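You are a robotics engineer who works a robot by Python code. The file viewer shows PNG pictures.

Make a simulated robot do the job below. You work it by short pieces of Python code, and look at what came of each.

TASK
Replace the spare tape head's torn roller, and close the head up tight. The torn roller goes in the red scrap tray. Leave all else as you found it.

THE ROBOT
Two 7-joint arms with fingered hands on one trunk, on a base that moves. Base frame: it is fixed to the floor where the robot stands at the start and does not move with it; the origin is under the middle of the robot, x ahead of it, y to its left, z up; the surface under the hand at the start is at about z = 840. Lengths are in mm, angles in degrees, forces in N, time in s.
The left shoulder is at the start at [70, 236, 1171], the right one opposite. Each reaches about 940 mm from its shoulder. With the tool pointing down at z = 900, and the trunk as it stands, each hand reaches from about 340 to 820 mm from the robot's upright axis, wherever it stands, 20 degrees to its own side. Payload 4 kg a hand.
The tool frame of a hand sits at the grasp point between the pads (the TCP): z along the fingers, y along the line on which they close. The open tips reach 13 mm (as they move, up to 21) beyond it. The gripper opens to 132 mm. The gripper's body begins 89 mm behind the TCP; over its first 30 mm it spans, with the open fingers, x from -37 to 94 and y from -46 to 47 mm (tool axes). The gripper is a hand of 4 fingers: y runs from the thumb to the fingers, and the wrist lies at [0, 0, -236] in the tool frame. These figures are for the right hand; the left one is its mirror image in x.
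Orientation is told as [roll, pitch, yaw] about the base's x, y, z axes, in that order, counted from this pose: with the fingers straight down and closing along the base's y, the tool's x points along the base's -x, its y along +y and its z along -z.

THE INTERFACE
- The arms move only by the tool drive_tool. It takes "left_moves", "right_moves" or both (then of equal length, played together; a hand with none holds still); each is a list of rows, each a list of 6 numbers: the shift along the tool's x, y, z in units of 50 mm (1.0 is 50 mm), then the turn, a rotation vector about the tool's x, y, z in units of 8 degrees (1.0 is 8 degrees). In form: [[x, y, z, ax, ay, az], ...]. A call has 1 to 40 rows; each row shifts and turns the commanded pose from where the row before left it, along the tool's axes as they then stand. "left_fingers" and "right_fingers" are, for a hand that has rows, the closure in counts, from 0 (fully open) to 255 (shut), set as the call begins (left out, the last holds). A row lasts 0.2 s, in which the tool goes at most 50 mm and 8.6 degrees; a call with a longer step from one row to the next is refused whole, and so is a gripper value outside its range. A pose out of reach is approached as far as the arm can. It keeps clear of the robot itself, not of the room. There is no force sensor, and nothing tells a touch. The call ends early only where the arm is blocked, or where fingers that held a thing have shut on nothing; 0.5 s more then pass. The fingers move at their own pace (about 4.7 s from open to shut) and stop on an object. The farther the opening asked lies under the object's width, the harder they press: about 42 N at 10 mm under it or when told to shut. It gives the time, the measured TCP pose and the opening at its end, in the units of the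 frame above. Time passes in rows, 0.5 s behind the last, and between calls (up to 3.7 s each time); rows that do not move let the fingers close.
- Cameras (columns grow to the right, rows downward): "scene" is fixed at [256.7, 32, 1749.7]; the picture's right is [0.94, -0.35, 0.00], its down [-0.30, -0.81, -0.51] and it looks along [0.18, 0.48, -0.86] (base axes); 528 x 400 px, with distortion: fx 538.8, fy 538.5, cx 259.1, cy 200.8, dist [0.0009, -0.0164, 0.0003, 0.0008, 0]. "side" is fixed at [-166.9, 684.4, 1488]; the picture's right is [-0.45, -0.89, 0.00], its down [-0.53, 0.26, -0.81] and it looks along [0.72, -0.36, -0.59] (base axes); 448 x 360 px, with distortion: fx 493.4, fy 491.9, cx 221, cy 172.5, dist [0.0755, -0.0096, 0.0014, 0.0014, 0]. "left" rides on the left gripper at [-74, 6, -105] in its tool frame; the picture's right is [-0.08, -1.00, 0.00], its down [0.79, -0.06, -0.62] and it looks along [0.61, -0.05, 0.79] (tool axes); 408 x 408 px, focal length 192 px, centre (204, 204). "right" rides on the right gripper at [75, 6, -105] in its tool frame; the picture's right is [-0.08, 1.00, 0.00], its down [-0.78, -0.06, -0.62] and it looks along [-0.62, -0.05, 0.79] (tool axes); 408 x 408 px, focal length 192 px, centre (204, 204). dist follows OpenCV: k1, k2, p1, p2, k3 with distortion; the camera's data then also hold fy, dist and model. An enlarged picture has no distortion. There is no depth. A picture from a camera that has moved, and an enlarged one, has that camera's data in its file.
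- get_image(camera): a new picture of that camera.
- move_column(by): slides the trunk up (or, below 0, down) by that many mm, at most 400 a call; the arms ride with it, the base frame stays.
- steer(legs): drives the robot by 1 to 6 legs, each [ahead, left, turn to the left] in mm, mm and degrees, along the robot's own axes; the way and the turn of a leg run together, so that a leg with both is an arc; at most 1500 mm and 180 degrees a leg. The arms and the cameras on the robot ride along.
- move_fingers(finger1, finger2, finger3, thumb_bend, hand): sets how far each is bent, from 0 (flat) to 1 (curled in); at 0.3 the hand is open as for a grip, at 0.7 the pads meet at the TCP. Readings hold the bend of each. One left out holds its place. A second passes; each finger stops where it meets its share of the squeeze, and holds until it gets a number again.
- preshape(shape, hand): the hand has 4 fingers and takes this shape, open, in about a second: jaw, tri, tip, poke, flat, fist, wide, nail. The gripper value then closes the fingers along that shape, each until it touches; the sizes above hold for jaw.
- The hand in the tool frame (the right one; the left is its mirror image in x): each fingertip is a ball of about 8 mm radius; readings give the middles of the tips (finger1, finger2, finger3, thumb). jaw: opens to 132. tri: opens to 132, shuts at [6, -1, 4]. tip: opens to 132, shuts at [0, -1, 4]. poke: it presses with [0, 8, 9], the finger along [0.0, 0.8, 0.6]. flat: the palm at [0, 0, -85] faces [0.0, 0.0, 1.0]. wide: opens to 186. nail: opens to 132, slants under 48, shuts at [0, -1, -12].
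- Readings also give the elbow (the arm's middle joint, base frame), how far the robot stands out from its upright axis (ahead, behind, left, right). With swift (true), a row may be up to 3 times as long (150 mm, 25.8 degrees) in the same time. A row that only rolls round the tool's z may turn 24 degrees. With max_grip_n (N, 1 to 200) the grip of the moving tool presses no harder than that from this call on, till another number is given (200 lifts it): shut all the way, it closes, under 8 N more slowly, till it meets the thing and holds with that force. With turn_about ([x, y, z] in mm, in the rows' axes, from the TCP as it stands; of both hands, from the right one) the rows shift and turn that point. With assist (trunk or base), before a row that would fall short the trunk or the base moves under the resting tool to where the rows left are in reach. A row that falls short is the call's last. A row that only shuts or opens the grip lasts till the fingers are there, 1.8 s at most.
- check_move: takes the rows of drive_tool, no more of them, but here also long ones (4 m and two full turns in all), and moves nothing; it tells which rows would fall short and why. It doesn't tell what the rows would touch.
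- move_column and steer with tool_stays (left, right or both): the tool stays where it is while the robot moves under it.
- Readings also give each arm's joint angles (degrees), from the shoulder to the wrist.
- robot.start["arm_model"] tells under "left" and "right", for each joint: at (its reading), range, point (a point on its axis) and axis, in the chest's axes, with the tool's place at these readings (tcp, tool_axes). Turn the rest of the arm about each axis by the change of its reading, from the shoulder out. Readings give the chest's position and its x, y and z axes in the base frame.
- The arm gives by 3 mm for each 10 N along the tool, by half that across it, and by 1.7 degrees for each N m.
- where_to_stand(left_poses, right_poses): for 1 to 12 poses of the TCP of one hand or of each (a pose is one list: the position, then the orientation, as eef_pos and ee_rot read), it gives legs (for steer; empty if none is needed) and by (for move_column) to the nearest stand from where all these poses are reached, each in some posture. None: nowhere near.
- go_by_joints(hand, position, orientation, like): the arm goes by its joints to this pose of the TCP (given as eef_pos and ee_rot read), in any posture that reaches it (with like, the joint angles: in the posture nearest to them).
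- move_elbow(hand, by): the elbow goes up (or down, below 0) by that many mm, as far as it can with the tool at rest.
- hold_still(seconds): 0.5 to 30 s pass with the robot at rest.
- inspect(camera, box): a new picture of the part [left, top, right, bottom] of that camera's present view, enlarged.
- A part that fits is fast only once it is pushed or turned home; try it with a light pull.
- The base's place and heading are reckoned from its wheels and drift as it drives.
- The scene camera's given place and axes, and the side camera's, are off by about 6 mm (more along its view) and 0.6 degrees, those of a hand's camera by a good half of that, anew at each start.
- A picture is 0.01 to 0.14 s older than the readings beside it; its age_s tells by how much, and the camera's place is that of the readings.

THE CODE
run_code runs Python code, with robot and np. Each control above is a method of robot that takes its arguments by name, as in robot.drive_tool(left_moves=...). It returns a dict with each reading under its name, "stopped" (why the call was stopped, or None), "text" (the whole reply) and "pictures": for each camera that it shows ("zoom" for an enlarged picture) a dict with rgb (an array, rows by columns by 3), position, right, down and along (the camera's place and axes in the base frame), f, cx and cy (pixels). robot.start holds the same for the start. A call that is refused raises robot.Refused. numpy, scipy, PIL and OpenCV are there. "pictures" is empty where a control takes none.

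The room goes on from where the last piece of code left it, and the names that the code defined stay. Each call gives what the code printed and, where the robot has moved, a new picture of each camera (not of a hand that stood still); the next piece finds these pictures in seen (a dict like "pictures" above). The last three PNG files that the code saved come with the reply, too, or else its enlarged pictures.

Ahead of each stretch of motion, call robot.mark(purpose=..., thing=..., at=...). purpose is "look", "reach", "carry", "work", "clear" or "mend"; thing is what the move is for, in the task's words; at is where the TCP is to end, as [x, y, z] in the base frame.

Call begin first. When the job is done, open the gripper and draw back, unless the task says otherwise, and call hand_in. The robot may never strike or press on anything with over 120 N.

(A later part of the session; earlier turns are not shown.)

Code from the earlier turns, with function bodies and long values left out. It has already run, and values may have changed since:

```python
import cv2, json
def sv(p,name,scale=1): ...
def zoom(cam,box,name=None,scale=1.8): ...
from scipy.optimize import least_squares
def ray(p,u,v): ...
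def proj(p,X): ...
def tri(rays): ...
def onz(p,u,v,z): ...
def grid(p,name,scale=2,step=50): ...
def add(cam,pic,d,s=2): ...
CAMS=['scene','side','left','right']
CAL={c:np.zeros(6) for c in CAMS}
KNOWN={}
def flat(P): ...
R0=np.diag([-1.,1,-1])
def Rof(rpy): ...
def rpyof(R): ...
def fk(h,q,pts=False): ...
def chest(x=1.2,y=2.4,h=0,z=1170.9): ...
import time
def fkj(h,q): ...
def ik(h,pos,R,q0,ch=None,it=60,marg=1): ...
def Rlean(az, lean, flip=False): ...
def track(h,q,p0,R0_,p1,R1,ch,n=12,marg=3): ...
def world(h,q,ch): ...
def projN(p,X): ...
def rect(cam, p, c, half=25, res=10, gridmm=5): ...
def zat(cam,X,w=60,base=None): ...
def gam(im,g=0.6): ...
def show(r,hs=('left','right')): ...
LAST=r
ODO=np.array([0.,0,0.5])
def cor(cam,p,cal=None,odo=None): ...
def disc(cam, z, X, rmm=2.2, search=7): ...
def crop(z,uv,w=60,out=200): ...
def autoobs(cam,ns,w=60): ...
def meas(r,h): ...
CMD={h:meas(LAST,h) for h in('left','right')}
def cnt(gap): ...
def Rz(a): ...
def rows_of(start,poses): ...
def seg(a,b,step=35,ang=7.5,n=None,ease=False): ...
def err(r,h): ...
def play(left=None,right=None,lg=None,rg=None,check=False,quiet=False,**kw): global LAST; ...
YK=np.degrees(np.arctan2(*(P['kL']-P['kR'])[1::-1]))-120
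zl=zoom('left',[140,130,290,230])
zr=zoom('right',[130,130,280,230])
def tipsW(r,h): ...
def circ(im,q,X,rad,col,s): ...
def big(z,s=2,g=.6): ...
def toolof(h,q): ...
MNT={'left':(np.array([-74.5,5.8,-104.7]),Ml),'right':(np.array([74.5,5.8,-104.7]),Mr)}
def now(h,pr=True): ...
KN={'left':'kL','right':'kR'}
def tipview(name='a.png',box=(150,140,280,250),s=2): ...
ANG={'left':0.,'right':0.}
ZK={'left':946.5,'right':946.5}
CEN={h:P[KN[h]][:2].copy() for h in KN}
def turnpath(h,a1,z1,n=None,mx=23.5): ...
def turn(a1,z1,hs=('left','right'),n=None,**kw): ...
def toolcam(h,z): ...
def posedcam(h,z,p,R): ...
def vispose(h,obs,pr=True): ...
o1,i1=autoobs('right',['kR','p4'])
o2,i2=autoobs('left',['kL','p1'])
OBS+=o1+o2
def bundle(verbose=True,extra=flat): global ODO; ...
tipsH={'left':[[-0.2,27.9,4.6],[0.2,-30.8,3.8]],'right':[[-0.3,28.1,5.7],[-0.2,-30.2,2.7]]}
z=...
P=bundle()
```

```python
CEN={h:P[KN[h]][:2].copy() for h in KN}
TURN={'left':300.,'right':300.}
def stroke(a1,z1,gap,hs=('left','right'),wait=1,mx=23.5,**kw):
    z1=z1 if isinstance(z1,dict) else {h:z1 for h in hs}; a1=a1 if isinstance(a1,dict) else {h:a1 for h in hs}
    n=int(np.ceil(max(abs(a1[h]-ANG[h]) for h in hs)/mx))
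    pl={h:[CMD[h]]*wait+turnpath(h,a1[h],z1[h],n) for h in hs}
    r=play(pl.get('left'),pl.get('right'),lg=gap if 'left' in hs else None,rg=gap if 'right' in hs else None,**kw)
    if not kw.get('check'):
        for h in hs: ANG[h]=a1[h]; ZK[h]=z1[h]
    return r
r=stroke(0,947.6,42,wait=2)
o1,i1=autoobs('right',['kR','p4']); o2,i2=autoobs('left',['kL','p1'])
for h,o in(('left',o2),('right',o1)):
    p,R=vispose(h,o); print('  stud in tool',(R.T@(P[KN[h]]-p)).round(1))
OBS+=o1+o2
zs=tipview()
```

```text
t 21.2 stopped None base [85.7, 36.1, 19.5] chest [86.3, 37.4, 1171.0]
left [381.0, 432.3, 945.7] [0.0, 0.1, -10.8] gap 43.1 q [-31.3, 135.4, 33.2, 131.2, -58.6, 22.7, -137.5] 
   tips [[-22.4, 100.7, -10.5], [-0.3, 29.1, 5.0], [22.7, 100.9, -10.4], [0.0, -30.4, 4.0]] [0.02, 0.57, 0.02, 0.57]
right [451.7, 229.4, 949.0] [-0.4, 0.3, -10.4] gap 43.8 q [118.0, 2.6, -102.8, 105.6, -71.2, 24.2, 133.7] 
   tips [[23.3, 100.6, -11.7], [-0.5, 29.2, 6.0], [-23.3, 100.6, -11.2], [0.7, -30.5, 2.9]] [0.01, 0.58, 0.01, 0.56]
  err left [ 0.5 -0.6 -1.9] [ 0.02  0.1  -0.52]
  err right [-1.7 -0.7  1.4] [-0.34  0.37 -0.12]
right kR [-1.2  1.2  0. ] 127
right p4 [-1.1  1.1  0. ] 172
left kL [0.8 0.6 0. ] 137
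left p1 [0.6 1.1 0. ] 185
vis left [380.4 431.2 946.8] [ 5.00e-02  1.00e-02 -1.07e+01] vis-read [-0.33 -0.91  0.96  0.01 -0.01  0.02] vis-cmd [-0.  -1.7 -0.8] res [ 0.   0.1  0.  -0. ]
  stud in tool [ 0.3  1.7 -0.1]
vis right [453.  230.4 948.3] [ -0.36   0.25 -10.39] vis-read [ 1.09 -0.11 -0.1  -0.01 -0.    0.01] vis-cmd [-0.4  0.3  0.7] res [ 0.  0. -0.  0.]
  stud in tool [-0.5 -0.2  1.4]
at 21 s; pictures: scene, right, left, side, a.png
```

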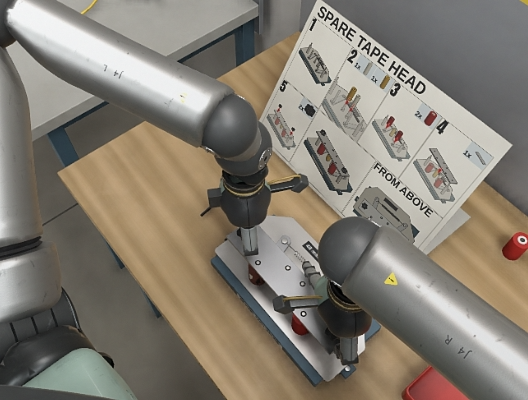

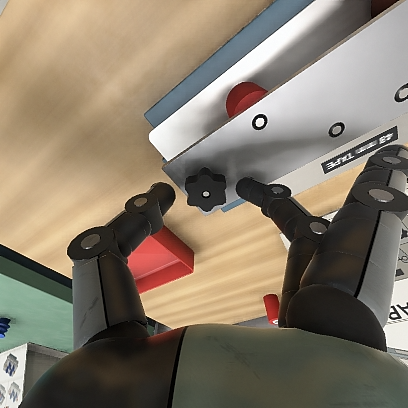

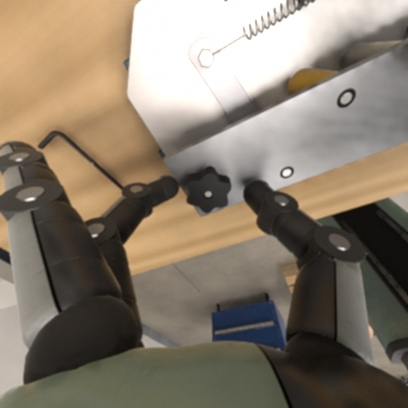

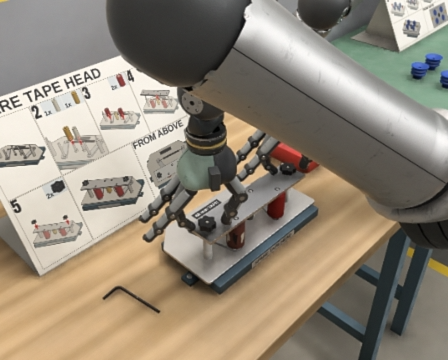

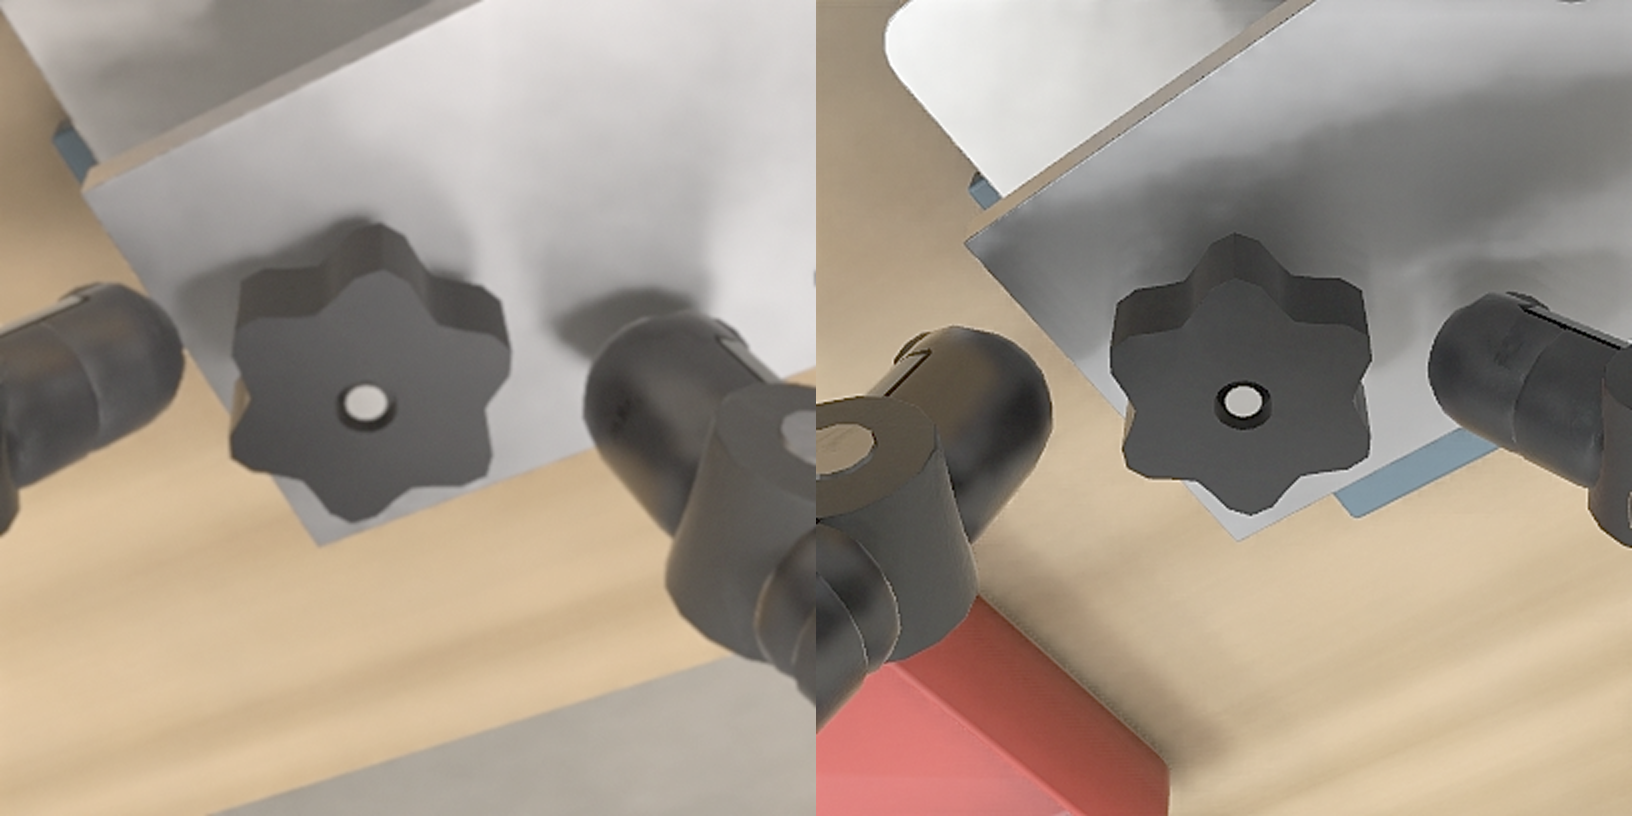

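```python
CMD['left']=(CMD['left'][0]+[0,-1.2,-0.8],CMD['left'][1]); CMD['right']=(CMD['right'][0]+[0,0,0.3],CMD['right'][1])
import io,contextlib
def vis(h,ns=None,pr=False,thr=45):
    ns=ns or (['p1','p2'] if h=='left' else ['p4','p3'])
    base=robot.get_image(camera=h)['pictures'][h]; o=[]
    for n in ns:
        u,v=proj(cor(h,base),P[n])
        if not(6<u<402 and 6<v<402): continue
        z=zat(h,P[n],60,base); uv,Y,sc=disc(h,z,P[n],2.0 if n[0]=='k' else 2.6,search=4)
        if sc>thr: o.append((h,z,n,uv[0],uv[1]))
    p,R=vispose(h,o,pr) if o else now(h,False)
    return p,R,len(o)
def stroke(a1,z1,gap,hs=('left','right'),wait=1,mx=23.5,**kw):
    z1=z1 if isinstance(z1,dict) else {h:z1 for h in hs}; a1=a1 if isinstance(a1,dict) else {h:a1 for h in hs}
    n=int(np.ceil(max(abs(a1[h]-ANG[h]) for h in hs)/mx))
    pl={h:[CMD[h]]*wait+turnpath(h,a1[h],z1[h],n) for h in hs}
    r=play(pl.get('left'),pl.get('right'),lg=gap if 'left' in hs else None,rg=gap if 'right' in hs else None,**kw)
    if not kw.get('check'):
        for h in hs: ANG[h]=a1[h]; ZK[h]=z1[h]
    return r
def report(tag,hs=('left','right')):
    out={}
    for h in hs:
        p,R,n=vis(h); out[h]=p
        print(tag,h,'t',LAST['time'],'turns %.2f'%(TURN[h]/360),'vis',p.round(1),n,'-cmd',(p-CMD[h][0]).round(1),'read z',LAST[h+'_eef_pos'][2],'yawerr',err(LAST,h)[1][2],'gap',LAST[h+'_finger_gap'],'j7',LAST[h+'_joint angles'][6])
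    return out
Z0=947.0
def unscrew(hs=('left','right'),pull=1.8):
    r=stroke(300,{h:Z0+(TURN[h]+300)/360+pull for h in hs},18,hs,quiet=True)
    for h in hs: TURN[h]+=300
    return report('turned',hs)
def back(hs=('left','right')):
    r=stroke(0,{h:Z0+TURN[h]/360 for h in hs},41,hs,quiet=True); return report('  back',hs)
unscrew(); back(); unscrew()
zs=tipview()
```

```text
turned left t 25.1 turns 1.67 vis [379.1 436.2 948.3] 1 -cmd [-1.4  3.3 -2.2] read z 949.1 yawerr 0.18 gap 24.6 j7 161.1
turned right t 25.1 turns 1.67 vis [452.9 231.8 949. ] 2 -cmd [-0.5  1.7 -1.5] read z 949.6 yawerr 0.38 gap 24.8 j7 -151.2
  back left t 29.5 turns 1.67 vis [380.5 434.7 949.8] 2 -cmd [0.  1.8 1.1] read z 950.2 yawerr -0.22 gap 41.7 j7 -137.8
  back right t 29.5 turns 1.67 vis [453.1 230.4 949.7] 2 -cmd [-0.2  0.3  1. ] read z 950.5 yawerr -0.32 gap 41.3 j7 135.0
turned left t 33.4 turns 2.50 vis [380.4 433.6 950.2] 1 -cmd [-0.1  0.7 -1.1] read z 950.0 yawerr 0.38 gap 26.7 j7 161.4
turned right t 33.4 turns 2.50 vis [453.4 229.9 950.2] 2 -cmd [ 0.  -0.2 -1.1] read z 951.5 yawerr 0.18 gap 24.6 j7 -150.7
at 33 s; pictures: scene, right, left, side, a.png
```

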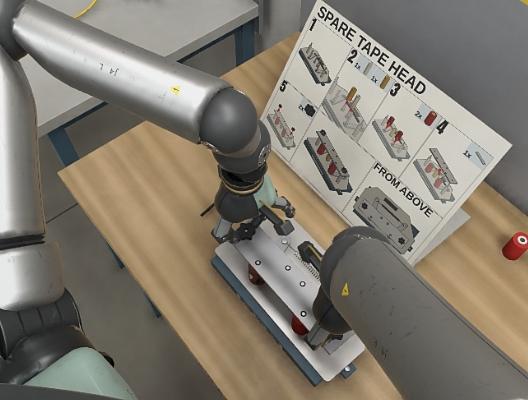

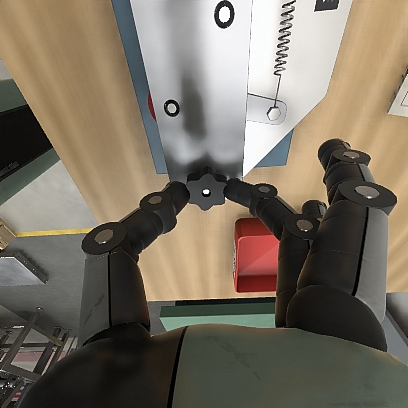

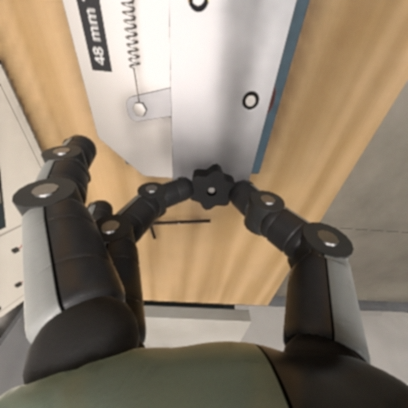

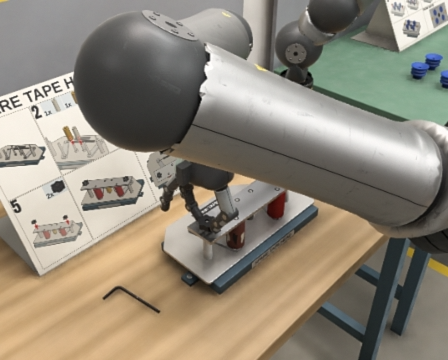

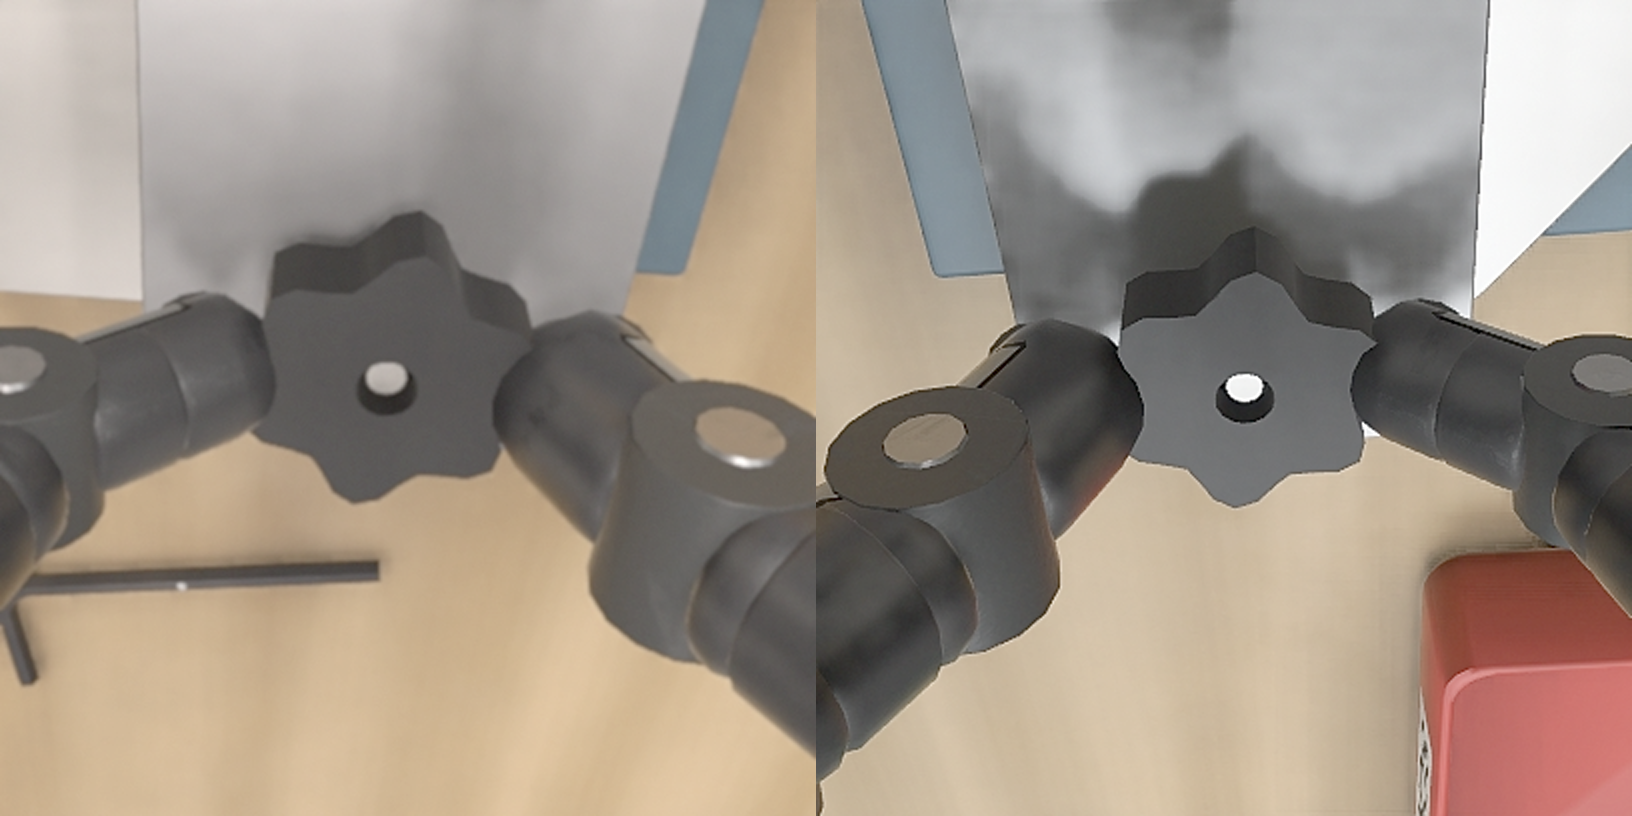

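```python
from scipy.optimize import minimize
from scipy.ndimage import map_coordinates, gaussian_filter
def starpts(ph,n=144):
    t=np.arange(n)*2*np.pi/n; r=14+2*np.cos(6*t); dr=-12*np.sin(6*t); a=t+np.radians(ph)
    p=np.c_[r*np.cos(a),r*np.sin(a)]; tg=np.c_[dr*np.cos(a)-r*np.sin(a),dr*np.sin(a)+r*np.cos(a)]; tg/=np.linalg.norm(tg,axis=1)[:,None]
    return p*(0.99),np.c_[tg[:,1],-tg[:,0]]
def starfit(q,c0,Rk=np.eye(3),span=4,phs=range(0,60,4)):
    # q: camera; c0: knob top centre guess; Rk: knob axes (z up). returns centre in that plane, lobe angle
    g=np.log(cv2.cvtColor(q['rgb'],cv2.COLOR_RGB2GRAY).astype(float)+15)
    t=np.arange(32)*2*np.pi/32; cb=np.c_[np.cos(t),np.sin(t)]
    view=Rk.T@(q['position']-c0); vd=view[:2]/np.linalg.norm(view[:2])
    def score(x,G,d):
        p,nr=starpts(x[2]); near=(p@vd>6)&(nr@vd>0.1)
        pp=np.r_[np.c_[p,0*p[:,0]],np.c_[p[near],np.full(near.sum(),-9.)],np.c_[3.25*cb,0*t]]+[x[0],x[1],0]
        nn=np.r_[nr,nr[near],cb]; nn=np.c_[nn,0*nn[:,0]]
        a=projN(q,c0+(pp+d*nn)@Rk.T)-.5; b=projN(q,c0+(pp-d*nn)@Rk.T)-.5
        v=np.abs(map_coordinates(G,a.T[::-1],order=1,mode='nearest')-map_coordinates(G,b.T[::-1],order=1,mode='nearest'))
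        return -np.sqrt(v+.01).mean()
    ppm=q['f']/np.linalg.norm(view); G=gaussian_filter(g,.3*ppm)
    best=min(((score((x,y,ph),G,.8),x,y,ph) for x in np.arange(-span,span+.1,1) for y in np.arange(-span,span+.1,1) for ph in phs))
    x=np.array(best[1:],float)
    for sg,d in((.25,.5),(.12,.25)):
        G=gaussian_filter(g,sg*ppm)
        s=minimize(score,x,args=(G,d),method='Nelder-Mead',options=dict(initial_simplex=x+np.r_[np.zeros((1,3)),np.diag([.4,.4,2])],xatol=.02,fatol=1e-5)); x=s.x
    return c0+Rk@[x[0],x[1],0],x[2]%60,-s.fun
def drawstar(q,c,ph,Rk=np.eye(3),s=2):
    im=big(q,s); p,_=starpts(ph); t=np.linspace(0,2*np.pi,33)
    for pp in(p,3.25*np.c_[np.cos(t),np.sin(t)]):
        uv=projN(q,c+np.c_[pp,0*pp[:,0]]@Rk.T)*s-.5; cv2.polylines(im,[np.round(uv*16).astype(np.int32)],True,(0,255,0),1,cv2.LINE_AA,4)
    return im
TB={'left':[150,130,280,250],'right':[140,130,270,250]}
KS={}
def knob(h,pr=True):
    p,R,n=vis(h); z=zoom(h,TB[h]); q=posedcam(h,z,p,R)
    c0=np.r_[CEN[h],946.6+TURN[h]/360]; c,ph,sc=starfit(q,c0,span=3)
    o=q['position']; d=c-o; s=(c0-o)[:2]@d[:2]/(d[:2]@d[:2]); X=o+s*d
    yaw=rpyof(R)[2]; rel=(ph-yaw+30)%60-30
    KS[h]=dict(z=X[2],ph=ph,rel=rel,tool=R.T@(X-p),im=drawstar(q,c,ph),p=p,R=R,zoom=z)
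    if pr: print(' ',h,'t',LAST['time'],'turns %.2f'%(TURN[h]/360),'knob rise %.2f'%(X[2]-946.6),'phase vs hand %.1f'%rel,'in tool',KS[h]['tool'].round(1),'vis-cmd',(p-CMD[h][0]).round(1),n,'sc %.2f'%sc,'yawerr',err(LAST,h)[1][2],'gap',LAST[h+'_finger_gap'],'j7',LAST[h+'_joint angles'][6])
    return KS[h]
t=time.time()
for h in KN: knob(h)
print(time.time()-t)
sv(np.hstack([KS[h]['im'] for h in KN]),'a.png')
```

```text
left t 33.4 turns 2.50 knob rise 2.09 phase vs hand -8.0 in tool [-0.7 -0.2  1.5] vis-cmd [-0.1  0.7 -1.1] 1 sc 0.52 yawerr 0.38 gap 26.7 j7 161.4
  right t 33.4 turns 2.50 knob rise 2.59 phase vs hand -8.1 in tool [ 0.2 -0.   1. ] vis-cmd [ 0.  -0.2 -1.1] 2 sc 0.63 yawerr 0.18 gap 24.6 j7 -150.7
3.5477023124694824
at 33 s; pictures: a.png
```

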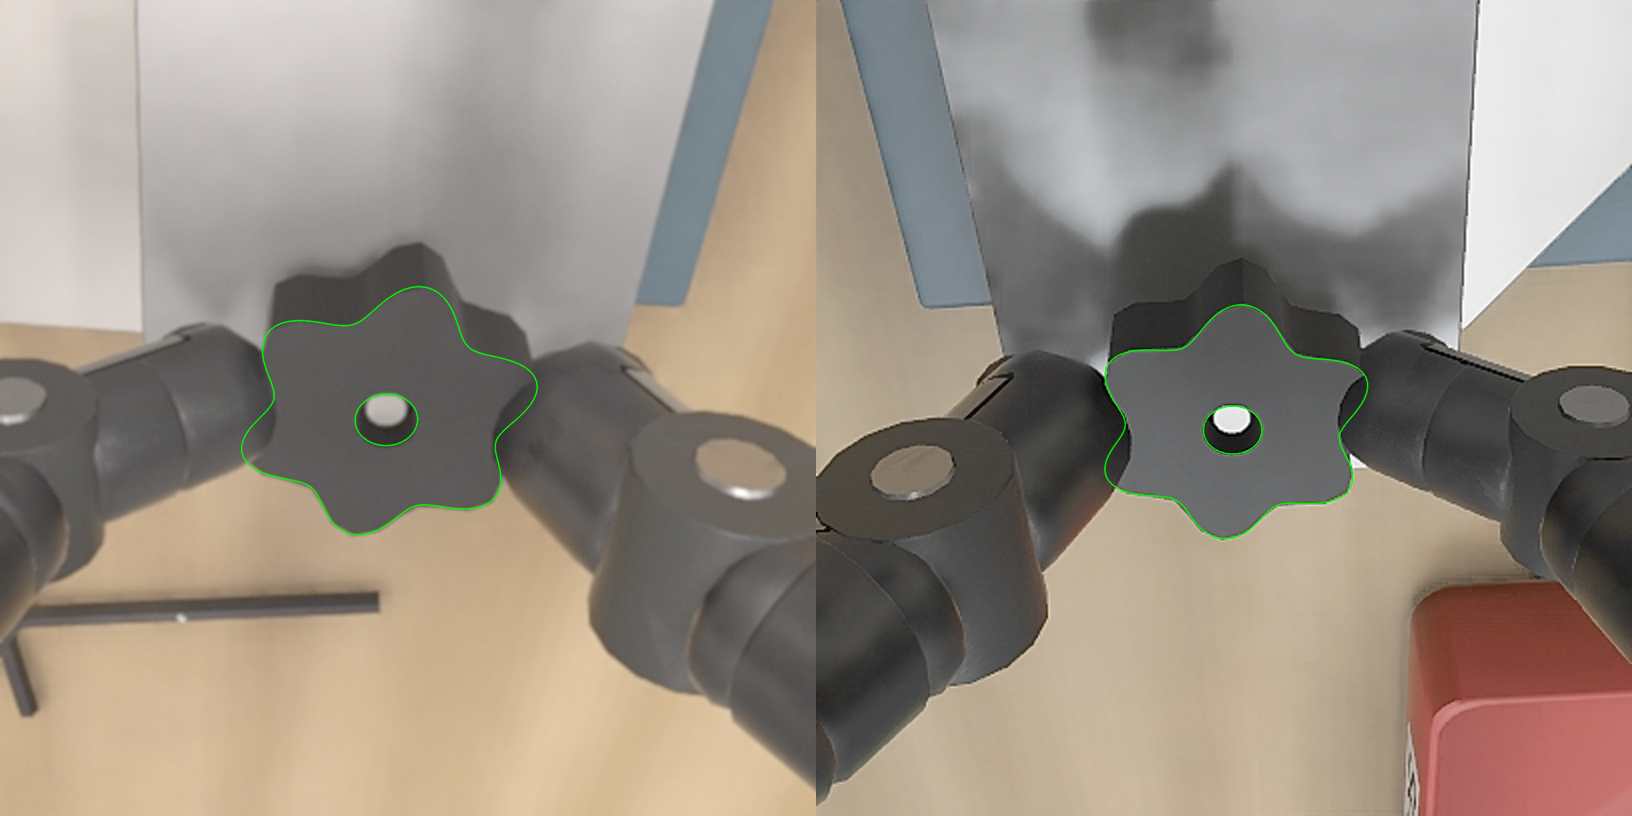

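```python
def back(hs=('left','right')):
    a={}
    for h in hs:
        x=(ANG[h]+KS[h]['rel'])%60; a[h]=x-60 if x>=33 else x
    r=stroke(a,{h:946.4+TURN[h]/360 for h in hs},41,hs,quiet=True); return r
def unscrew(hs=('left','right'),pull=2.5):
    a={h:min(ANG[h]+300,302) for h in hs}; d={h:a[h]-ANG[h] for h in hs}
    r=stroke(a,{h:947.0+(TURN[h]+d[h])/360+pull for h in hs},15,hs,wait=2,quiet=True)
    for h in hs:
        TURN[h]+=d[h]; knob(h); TURN[h]+=KS[h]['rel']
    return r
TURN={'left':892.,'right':892.}
for k in range(3):
    r=back()
    if r['stopped']: break
    r=unscrew()
    if r['stopped'] or any(KS[h]['z']-946.6-TURN[h]/360>1.0 or abs(KS[h]['rel'])>15 for h in KN): break
sv(np.hstack([KS[h]['im'] for h in KN]),'a.png')
```

```text
left t 41.8 turns 3.31 knob rise 2.85 phase vs hand 0.1 in tool [-3.2 -0.1  0.5] vis-cmd [-0.6  3.2 -2.9] 1 sc 0.52 yawerr 0.19 gap 26.1 j7 153.2
  right t 41.8 turns 3.31 knob rise 3.16 phase vs hand 0.1 in tool [-2.3  0.4  0.7] vis-cmd [-0.7  2.2 -2.3] 2 sc 0.64 yawerr 0.67 gap 23.6 j7 -143.1
  left t 50.3 turns 4.14 knob rise 3.42 phase vs hand -2.2 in tool [-3.6  0.4  3.8] vis-cmd [-0.9  3.5  0.2] 1 sc 0.33 yawerr -0.04 gap 23.5 j7 153.3
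  right t 50.3 turns 4.14 knob rise 8.49 phase vs hand 2.5 in tool [-3.7  0.3 -0. ] vis-cmd [-0.7  3.6  1.4] 2 sc 0.43 yawerr 0.1 gap 26.1 j7 -143.1
at 50 s; pictures: scene, right, left, side, a.png
```

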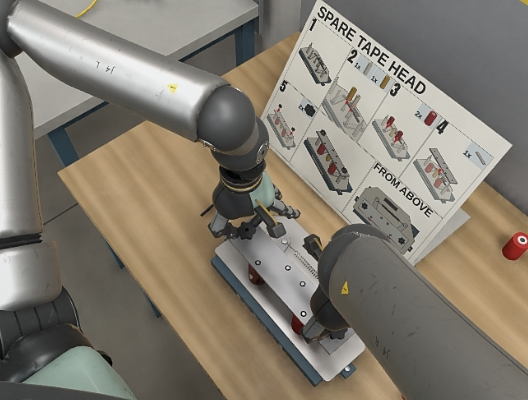

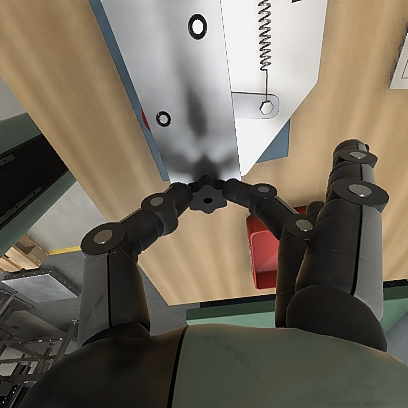

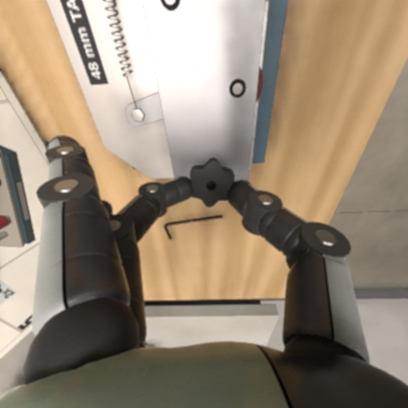

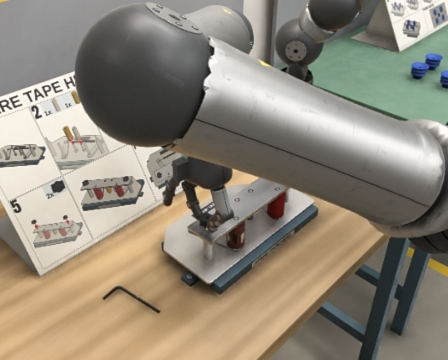

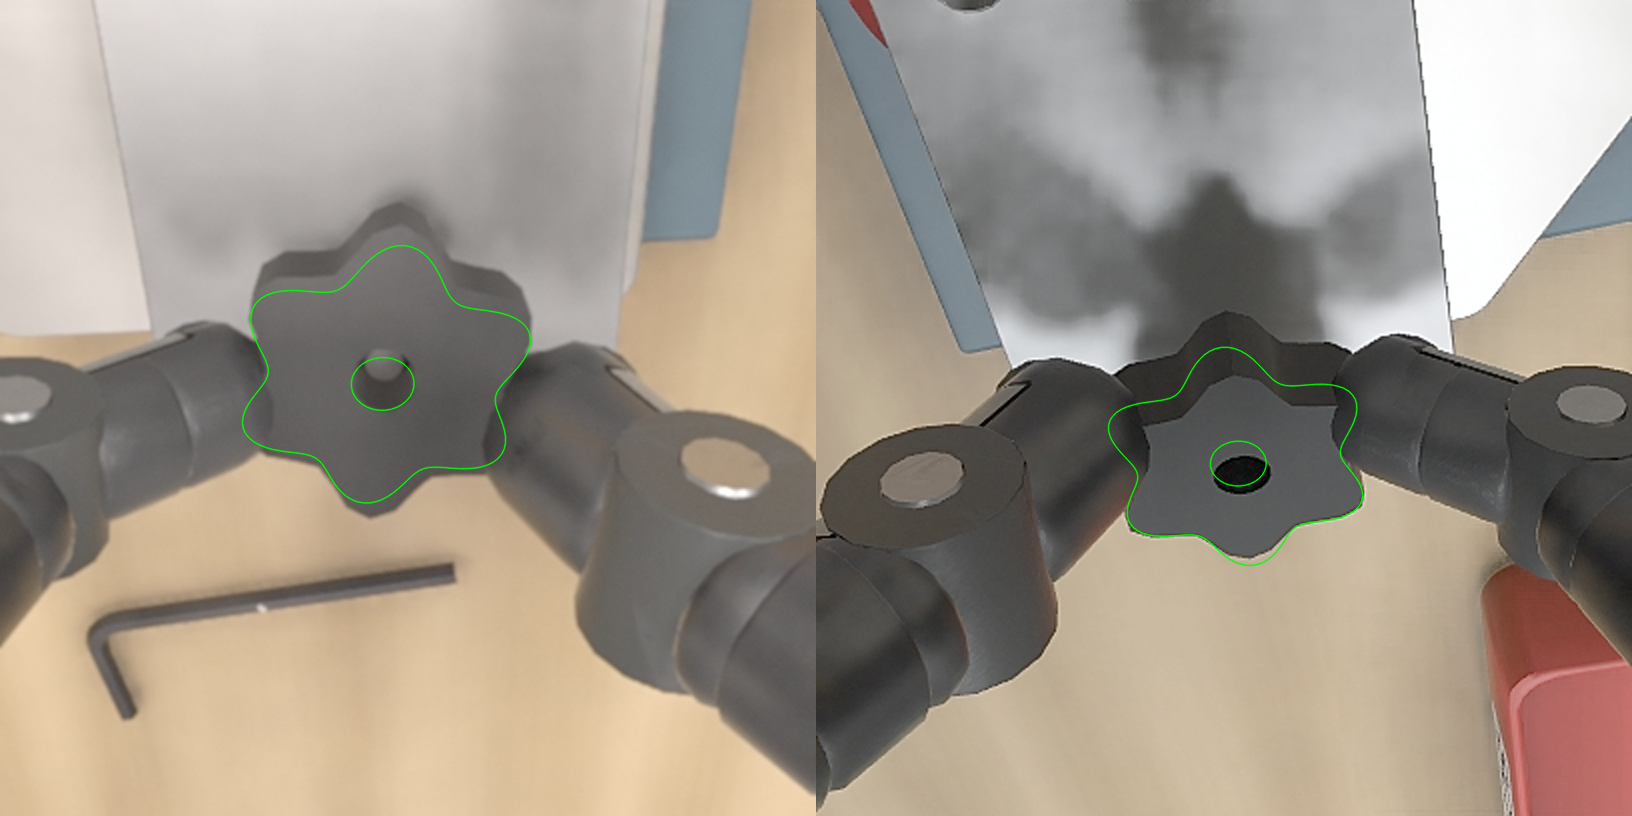

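```python
def starfit6(q,c0,Rk0,ph0,tilts=(-20,-10,0,10,20),axis=None,zfree=True):
    g=np.log(cv2.cvtColor(q['rgb'],cv2.COLOR_RGB2GRAY).astype(float)+15)
    t=np.arange(32)*2*np.pi/32; cb=np.c_[np.cos(t),np.sin(t)]
    ray_=(c0-q['position']); L=np.linalg.norm(ray_); ray_=ray_/L; ppm=q['f']/L
    def unpack(x):
        Rk=Rk0@cv2.Rodrigues(np.radians([x[3],x[4],0.]))[0]; return c0+Rk0@[x[0],x[1],0]+ray_*x[5],Rk
    def score(x,G,d):
        c,Rk=unpack(x); view=Rk.T@(-ray_); vd=view[:2]/np.linalg.norm(view[:2])
        p,nr=starpts(x[2]); near=(p@vd>6)&(nr@vd>0.1)
        pp=np.r_[np.c_[p,0*p[:,0]],np.c_[p[near],np.full(near.sum(),-9.)],np.c_[3.25*cb,0*t]]
        nn=np.r_[nr,nr[near],cb]; nn=np.c_[nn,0*nn[:,0]]
        a=projN(q,c+(pp+d*nn)@Rk.T)-.5; b=projN(q,c+(pp-d*nn)@Rk.T)-.5
        v=np.abs(map_coordinates(G,a.T[::-1],order=1,mode='nearest')-map_coordinates(G,b.T[::-1],order=1,mode='nearest'))
        return -np.sqrt(v+.01).mean()+(0 if zfree else 1)*x[5]**2
    G1=gaussian_filter(g,.3*ppm); G2=gaussian_filter(g,.12*ppm); out=[]
    ax=np.array([0,1.]) if axis is None else axis
    for tl_ in tilts:
        b=min((score((x,y,ph,tl_*ax[0],tl_*ax[1],0),G1,.7),x,y,ph) for x in np.arange(-5,5.1,1) for y in np.arange(-2,2.1,1) for ph in (ph0-5,ph0,ph0+5))
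        x=np.array([*b[1:],tl_*ax[0],tl_*ax[1],0.])
        for G,d in((G1,.6),(G2,.25)):
            s=minimize(score,x,args=(G,d),method='Nelder-Mead',options=dict(initial_simplex=x+np.r_[np.zeros((1,6)),np.diag([.4,.4,2,3,3,1.5])],xatol=.03,fatol=1e-5,maxfev=700)); x=s.x
        out.append((s.fun,list(x)))
    out.sort(); x=np.array(out[0][1]); c,Rk=unpack(x)
    return c,Rk,x[2],-out[0][0]
def held(h,tilts=(-20,-10,0,10,20),c0=(0,0,0.5),ph0=0):
    z=zoom(h,TB[h]); q=toolcam(h,z)
    c,Rk,ph,sc=starfit6(q,np.array(c0,float),R0,ph0,tilts)
    a=-Rk[:,2]
    print(h,'knob top in tool',c.round(2),'down axis in tool',a.round(3),'tilt x,y deg',np.degrees(np.arcsin(a[:2])).round(1),'phase %.1f'%ph,'sc %.2f'%sc)
    return c,Rk,ph,drawstar(q,c,ph,Rk)
H={}
for h in KN:
    H[h]=held(h); c,Rk=H[h][:2]; p,R=KS[h]['p'],KS[h]['R']
    top=p+R@c; bot=top-15*R@Rk[:,2]; print('  top-stud',(top-P[KN[h]]).round(1),'bottom-stud',(bot-P[KN[h]]).round(1), 'tips',LAST[h+'_fingertips'],'cmd',CMD[h][0])
sv(np.hstack([H[h][3] for h in KN]),'a.png')
z1=zat('side',P['kL'],60); z2=zat('scene',P['kL'],60); z3=zat('scene',P['kR'],60)
sv(big(z1),'b.png'); sv(np.hstack([big(z2,1.5),big(z3,1.5)]),'c.png')
```

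```text
left knob top in tool [-6.2   0.52  0.47] down axis in tool [ 0.186 -0.051  0.981] tilt x,y deg [10.7 -2.9] phase -0.1 sc 0.52
  top-stud [ 0.9 -2.5  6.5] bottom-stud [-0.3  0.2 -8.2] tips [[-23.0, 85.6, 1.0], [-0.6, 19.1, 5.4], [22.9, 77.9, 4.2], [0.0, -18.8, 2.6]] cmd [380.49702379 432.91499676 953.64479733]
right knob top in tool [-2.65  0.76 -3.56] down axis in tool [ 0.245 -0.059  0.968] tilt x,y deg [14.2 -3.4] phase -0.3 sc 0.64
  top-stud [ 0.5  1.2 11.7] bottom-stud [-1.   4.6 -2.8] tips [[23.2, 85.7, 0.3], [-0.6, 17.8, 3.4], [-23.8, 81.6, 2.5], [-0.3, -19.1, 1.0]] cmd [453.39498582 230.10896537 953.6446209 ]
at 50 s; pictures: a.png, b.png, c.png
```

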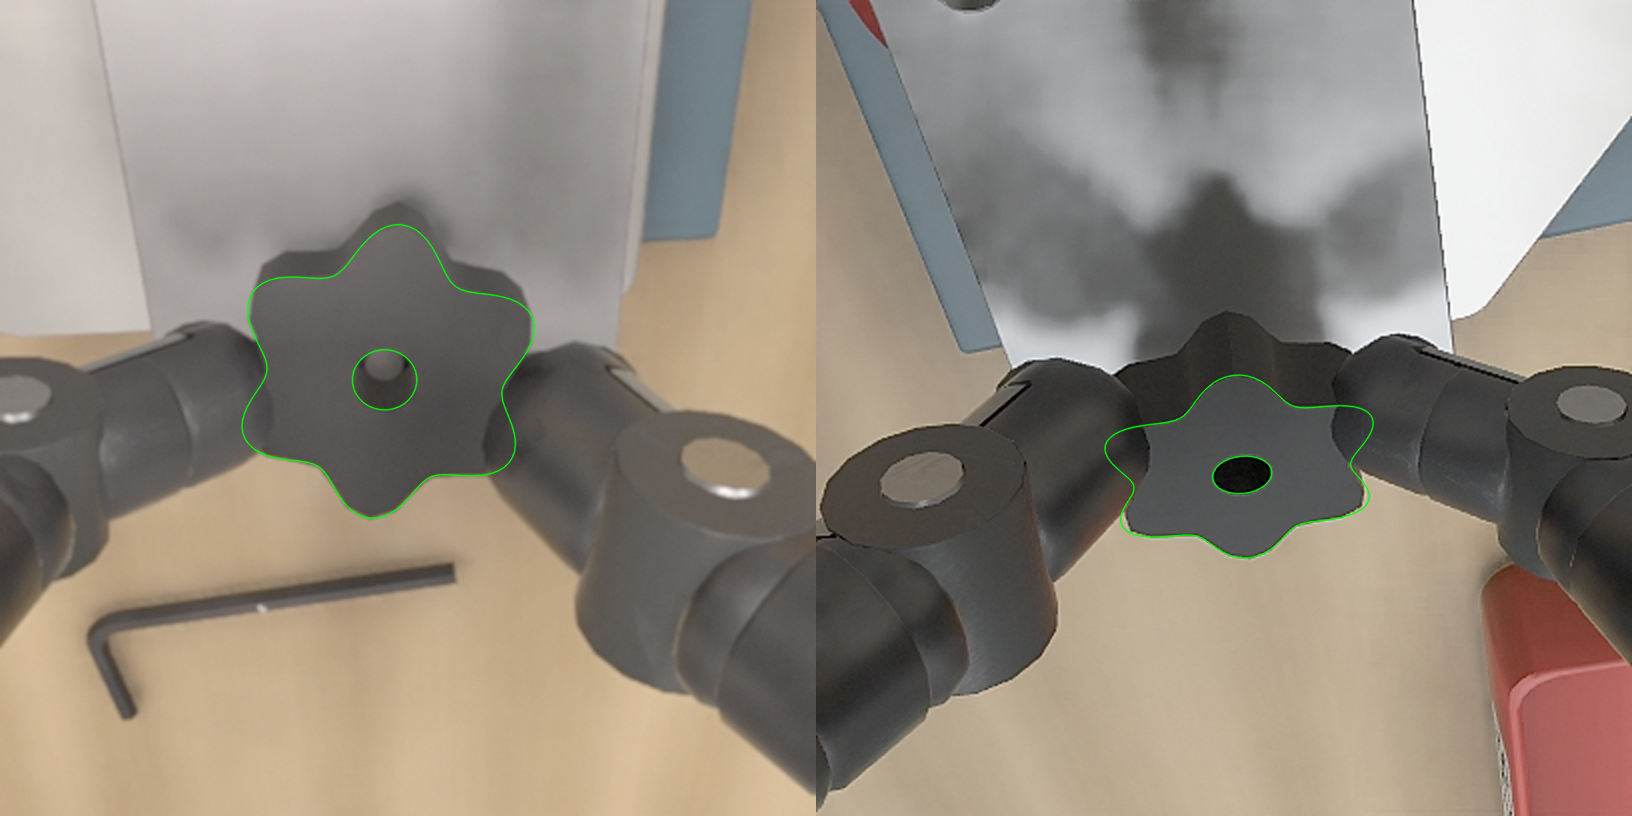

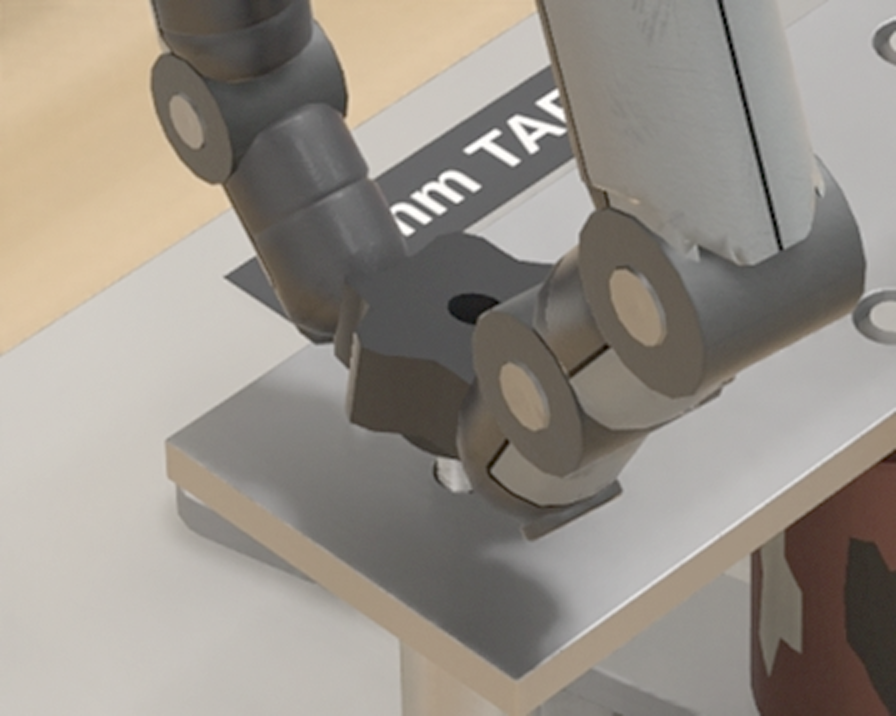

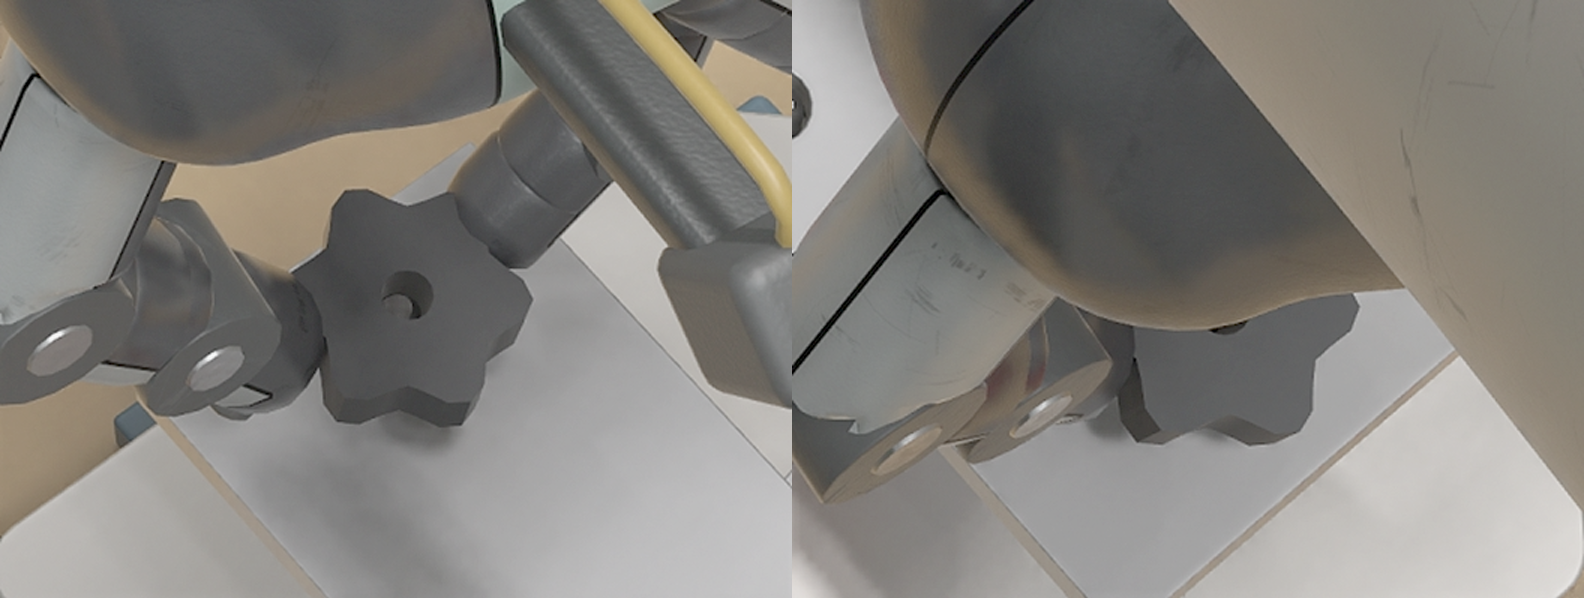

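```python
robot.mark(purpose='carry',thing='star knobs of the tape head',at=[380,437,975])
pl={}
for h in KN:
    p,R=CMD[h]; p1=p+R@[4.6,0,0]
    pl[h]=[(p1,R),(p1+[0,0,1],R)]+[(p1+[0,0,z],R) for z in(4,7,10,14,18,22)]
r=play(pl['left'],pl['right'],max_grip_n=18)
for h in KN: H[h]=held(h,tilts=(-20,-10,0,10,20),c0=(-4,0,.5))
sv(np.hstack([H[h][3] for h in KN]),'a.png')
z1=zat('side',P['kL'],70); sv(big(z1),'b.png')
for h in KN:
    p,R,n=vis(h); print(h,p.round(1),(p-CMD[h][0]).round(1),n)
```

```text
t 52.3 stopped None base [85.7, 36.1, 19.5] chest [86.3, 36.6, 1169.7]
left [378.6, 439.4, 976.8] [0.3, 0.2, -78.2] gap 23.4 q [-32.9, 129.8, 43.2, 129.7, -70.0, 25.6, 151.9] 
   tips [[-24.3, 86.3, 1.1], [-0.6, 19.1, 5.4], [23.1, 76.7, 4.2], [0.4, -21.0, 2.8]] [0.17, 0.64, 0.27, 0.62]
right [450.9, 235.8, 976.6] [0.1, -0.1, -78.3] gap 25.0 q [146.0, -7.2, -127.6, 109.1, -29.8, 39.6, -143.1] 
   tips [[22.8, 78.1, 4.2], [-0.6, 17.8, 3.4], [-23.1, 78.2, 4.7], [-0.4, -22.0, 2.6]] [0.26, 0.64, 0.26, 0.62]
  err left [-1.   2.   1.2] [ 0.26 -0.25 -0.04]
  err right [-1.6  1.2  1. ] [-0.08 -0.12  0.  ]
left knob top in tool [-6.43 -0.69  1.02] down axis in tool [ 0.115 -0.032  0.993] tilt x,y deg [ 6.6 -1.8] phase 0.3 sc 0.56
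right knob top in tool [-3.2  -0.66 -1.65] down axis in tool [ 0.174 -0.002  0.985] tilt x,y deg [10.  -0.1] phase 0.3 sc 0.77
left [379.7 438.3 976.3] [0.1 0.9 0.6] 1
right [452.  235.6 976.4] [-0.4  1.   0.7] 2
at 52 s; pictures: scene, right, left, side, a.png, b.png
```

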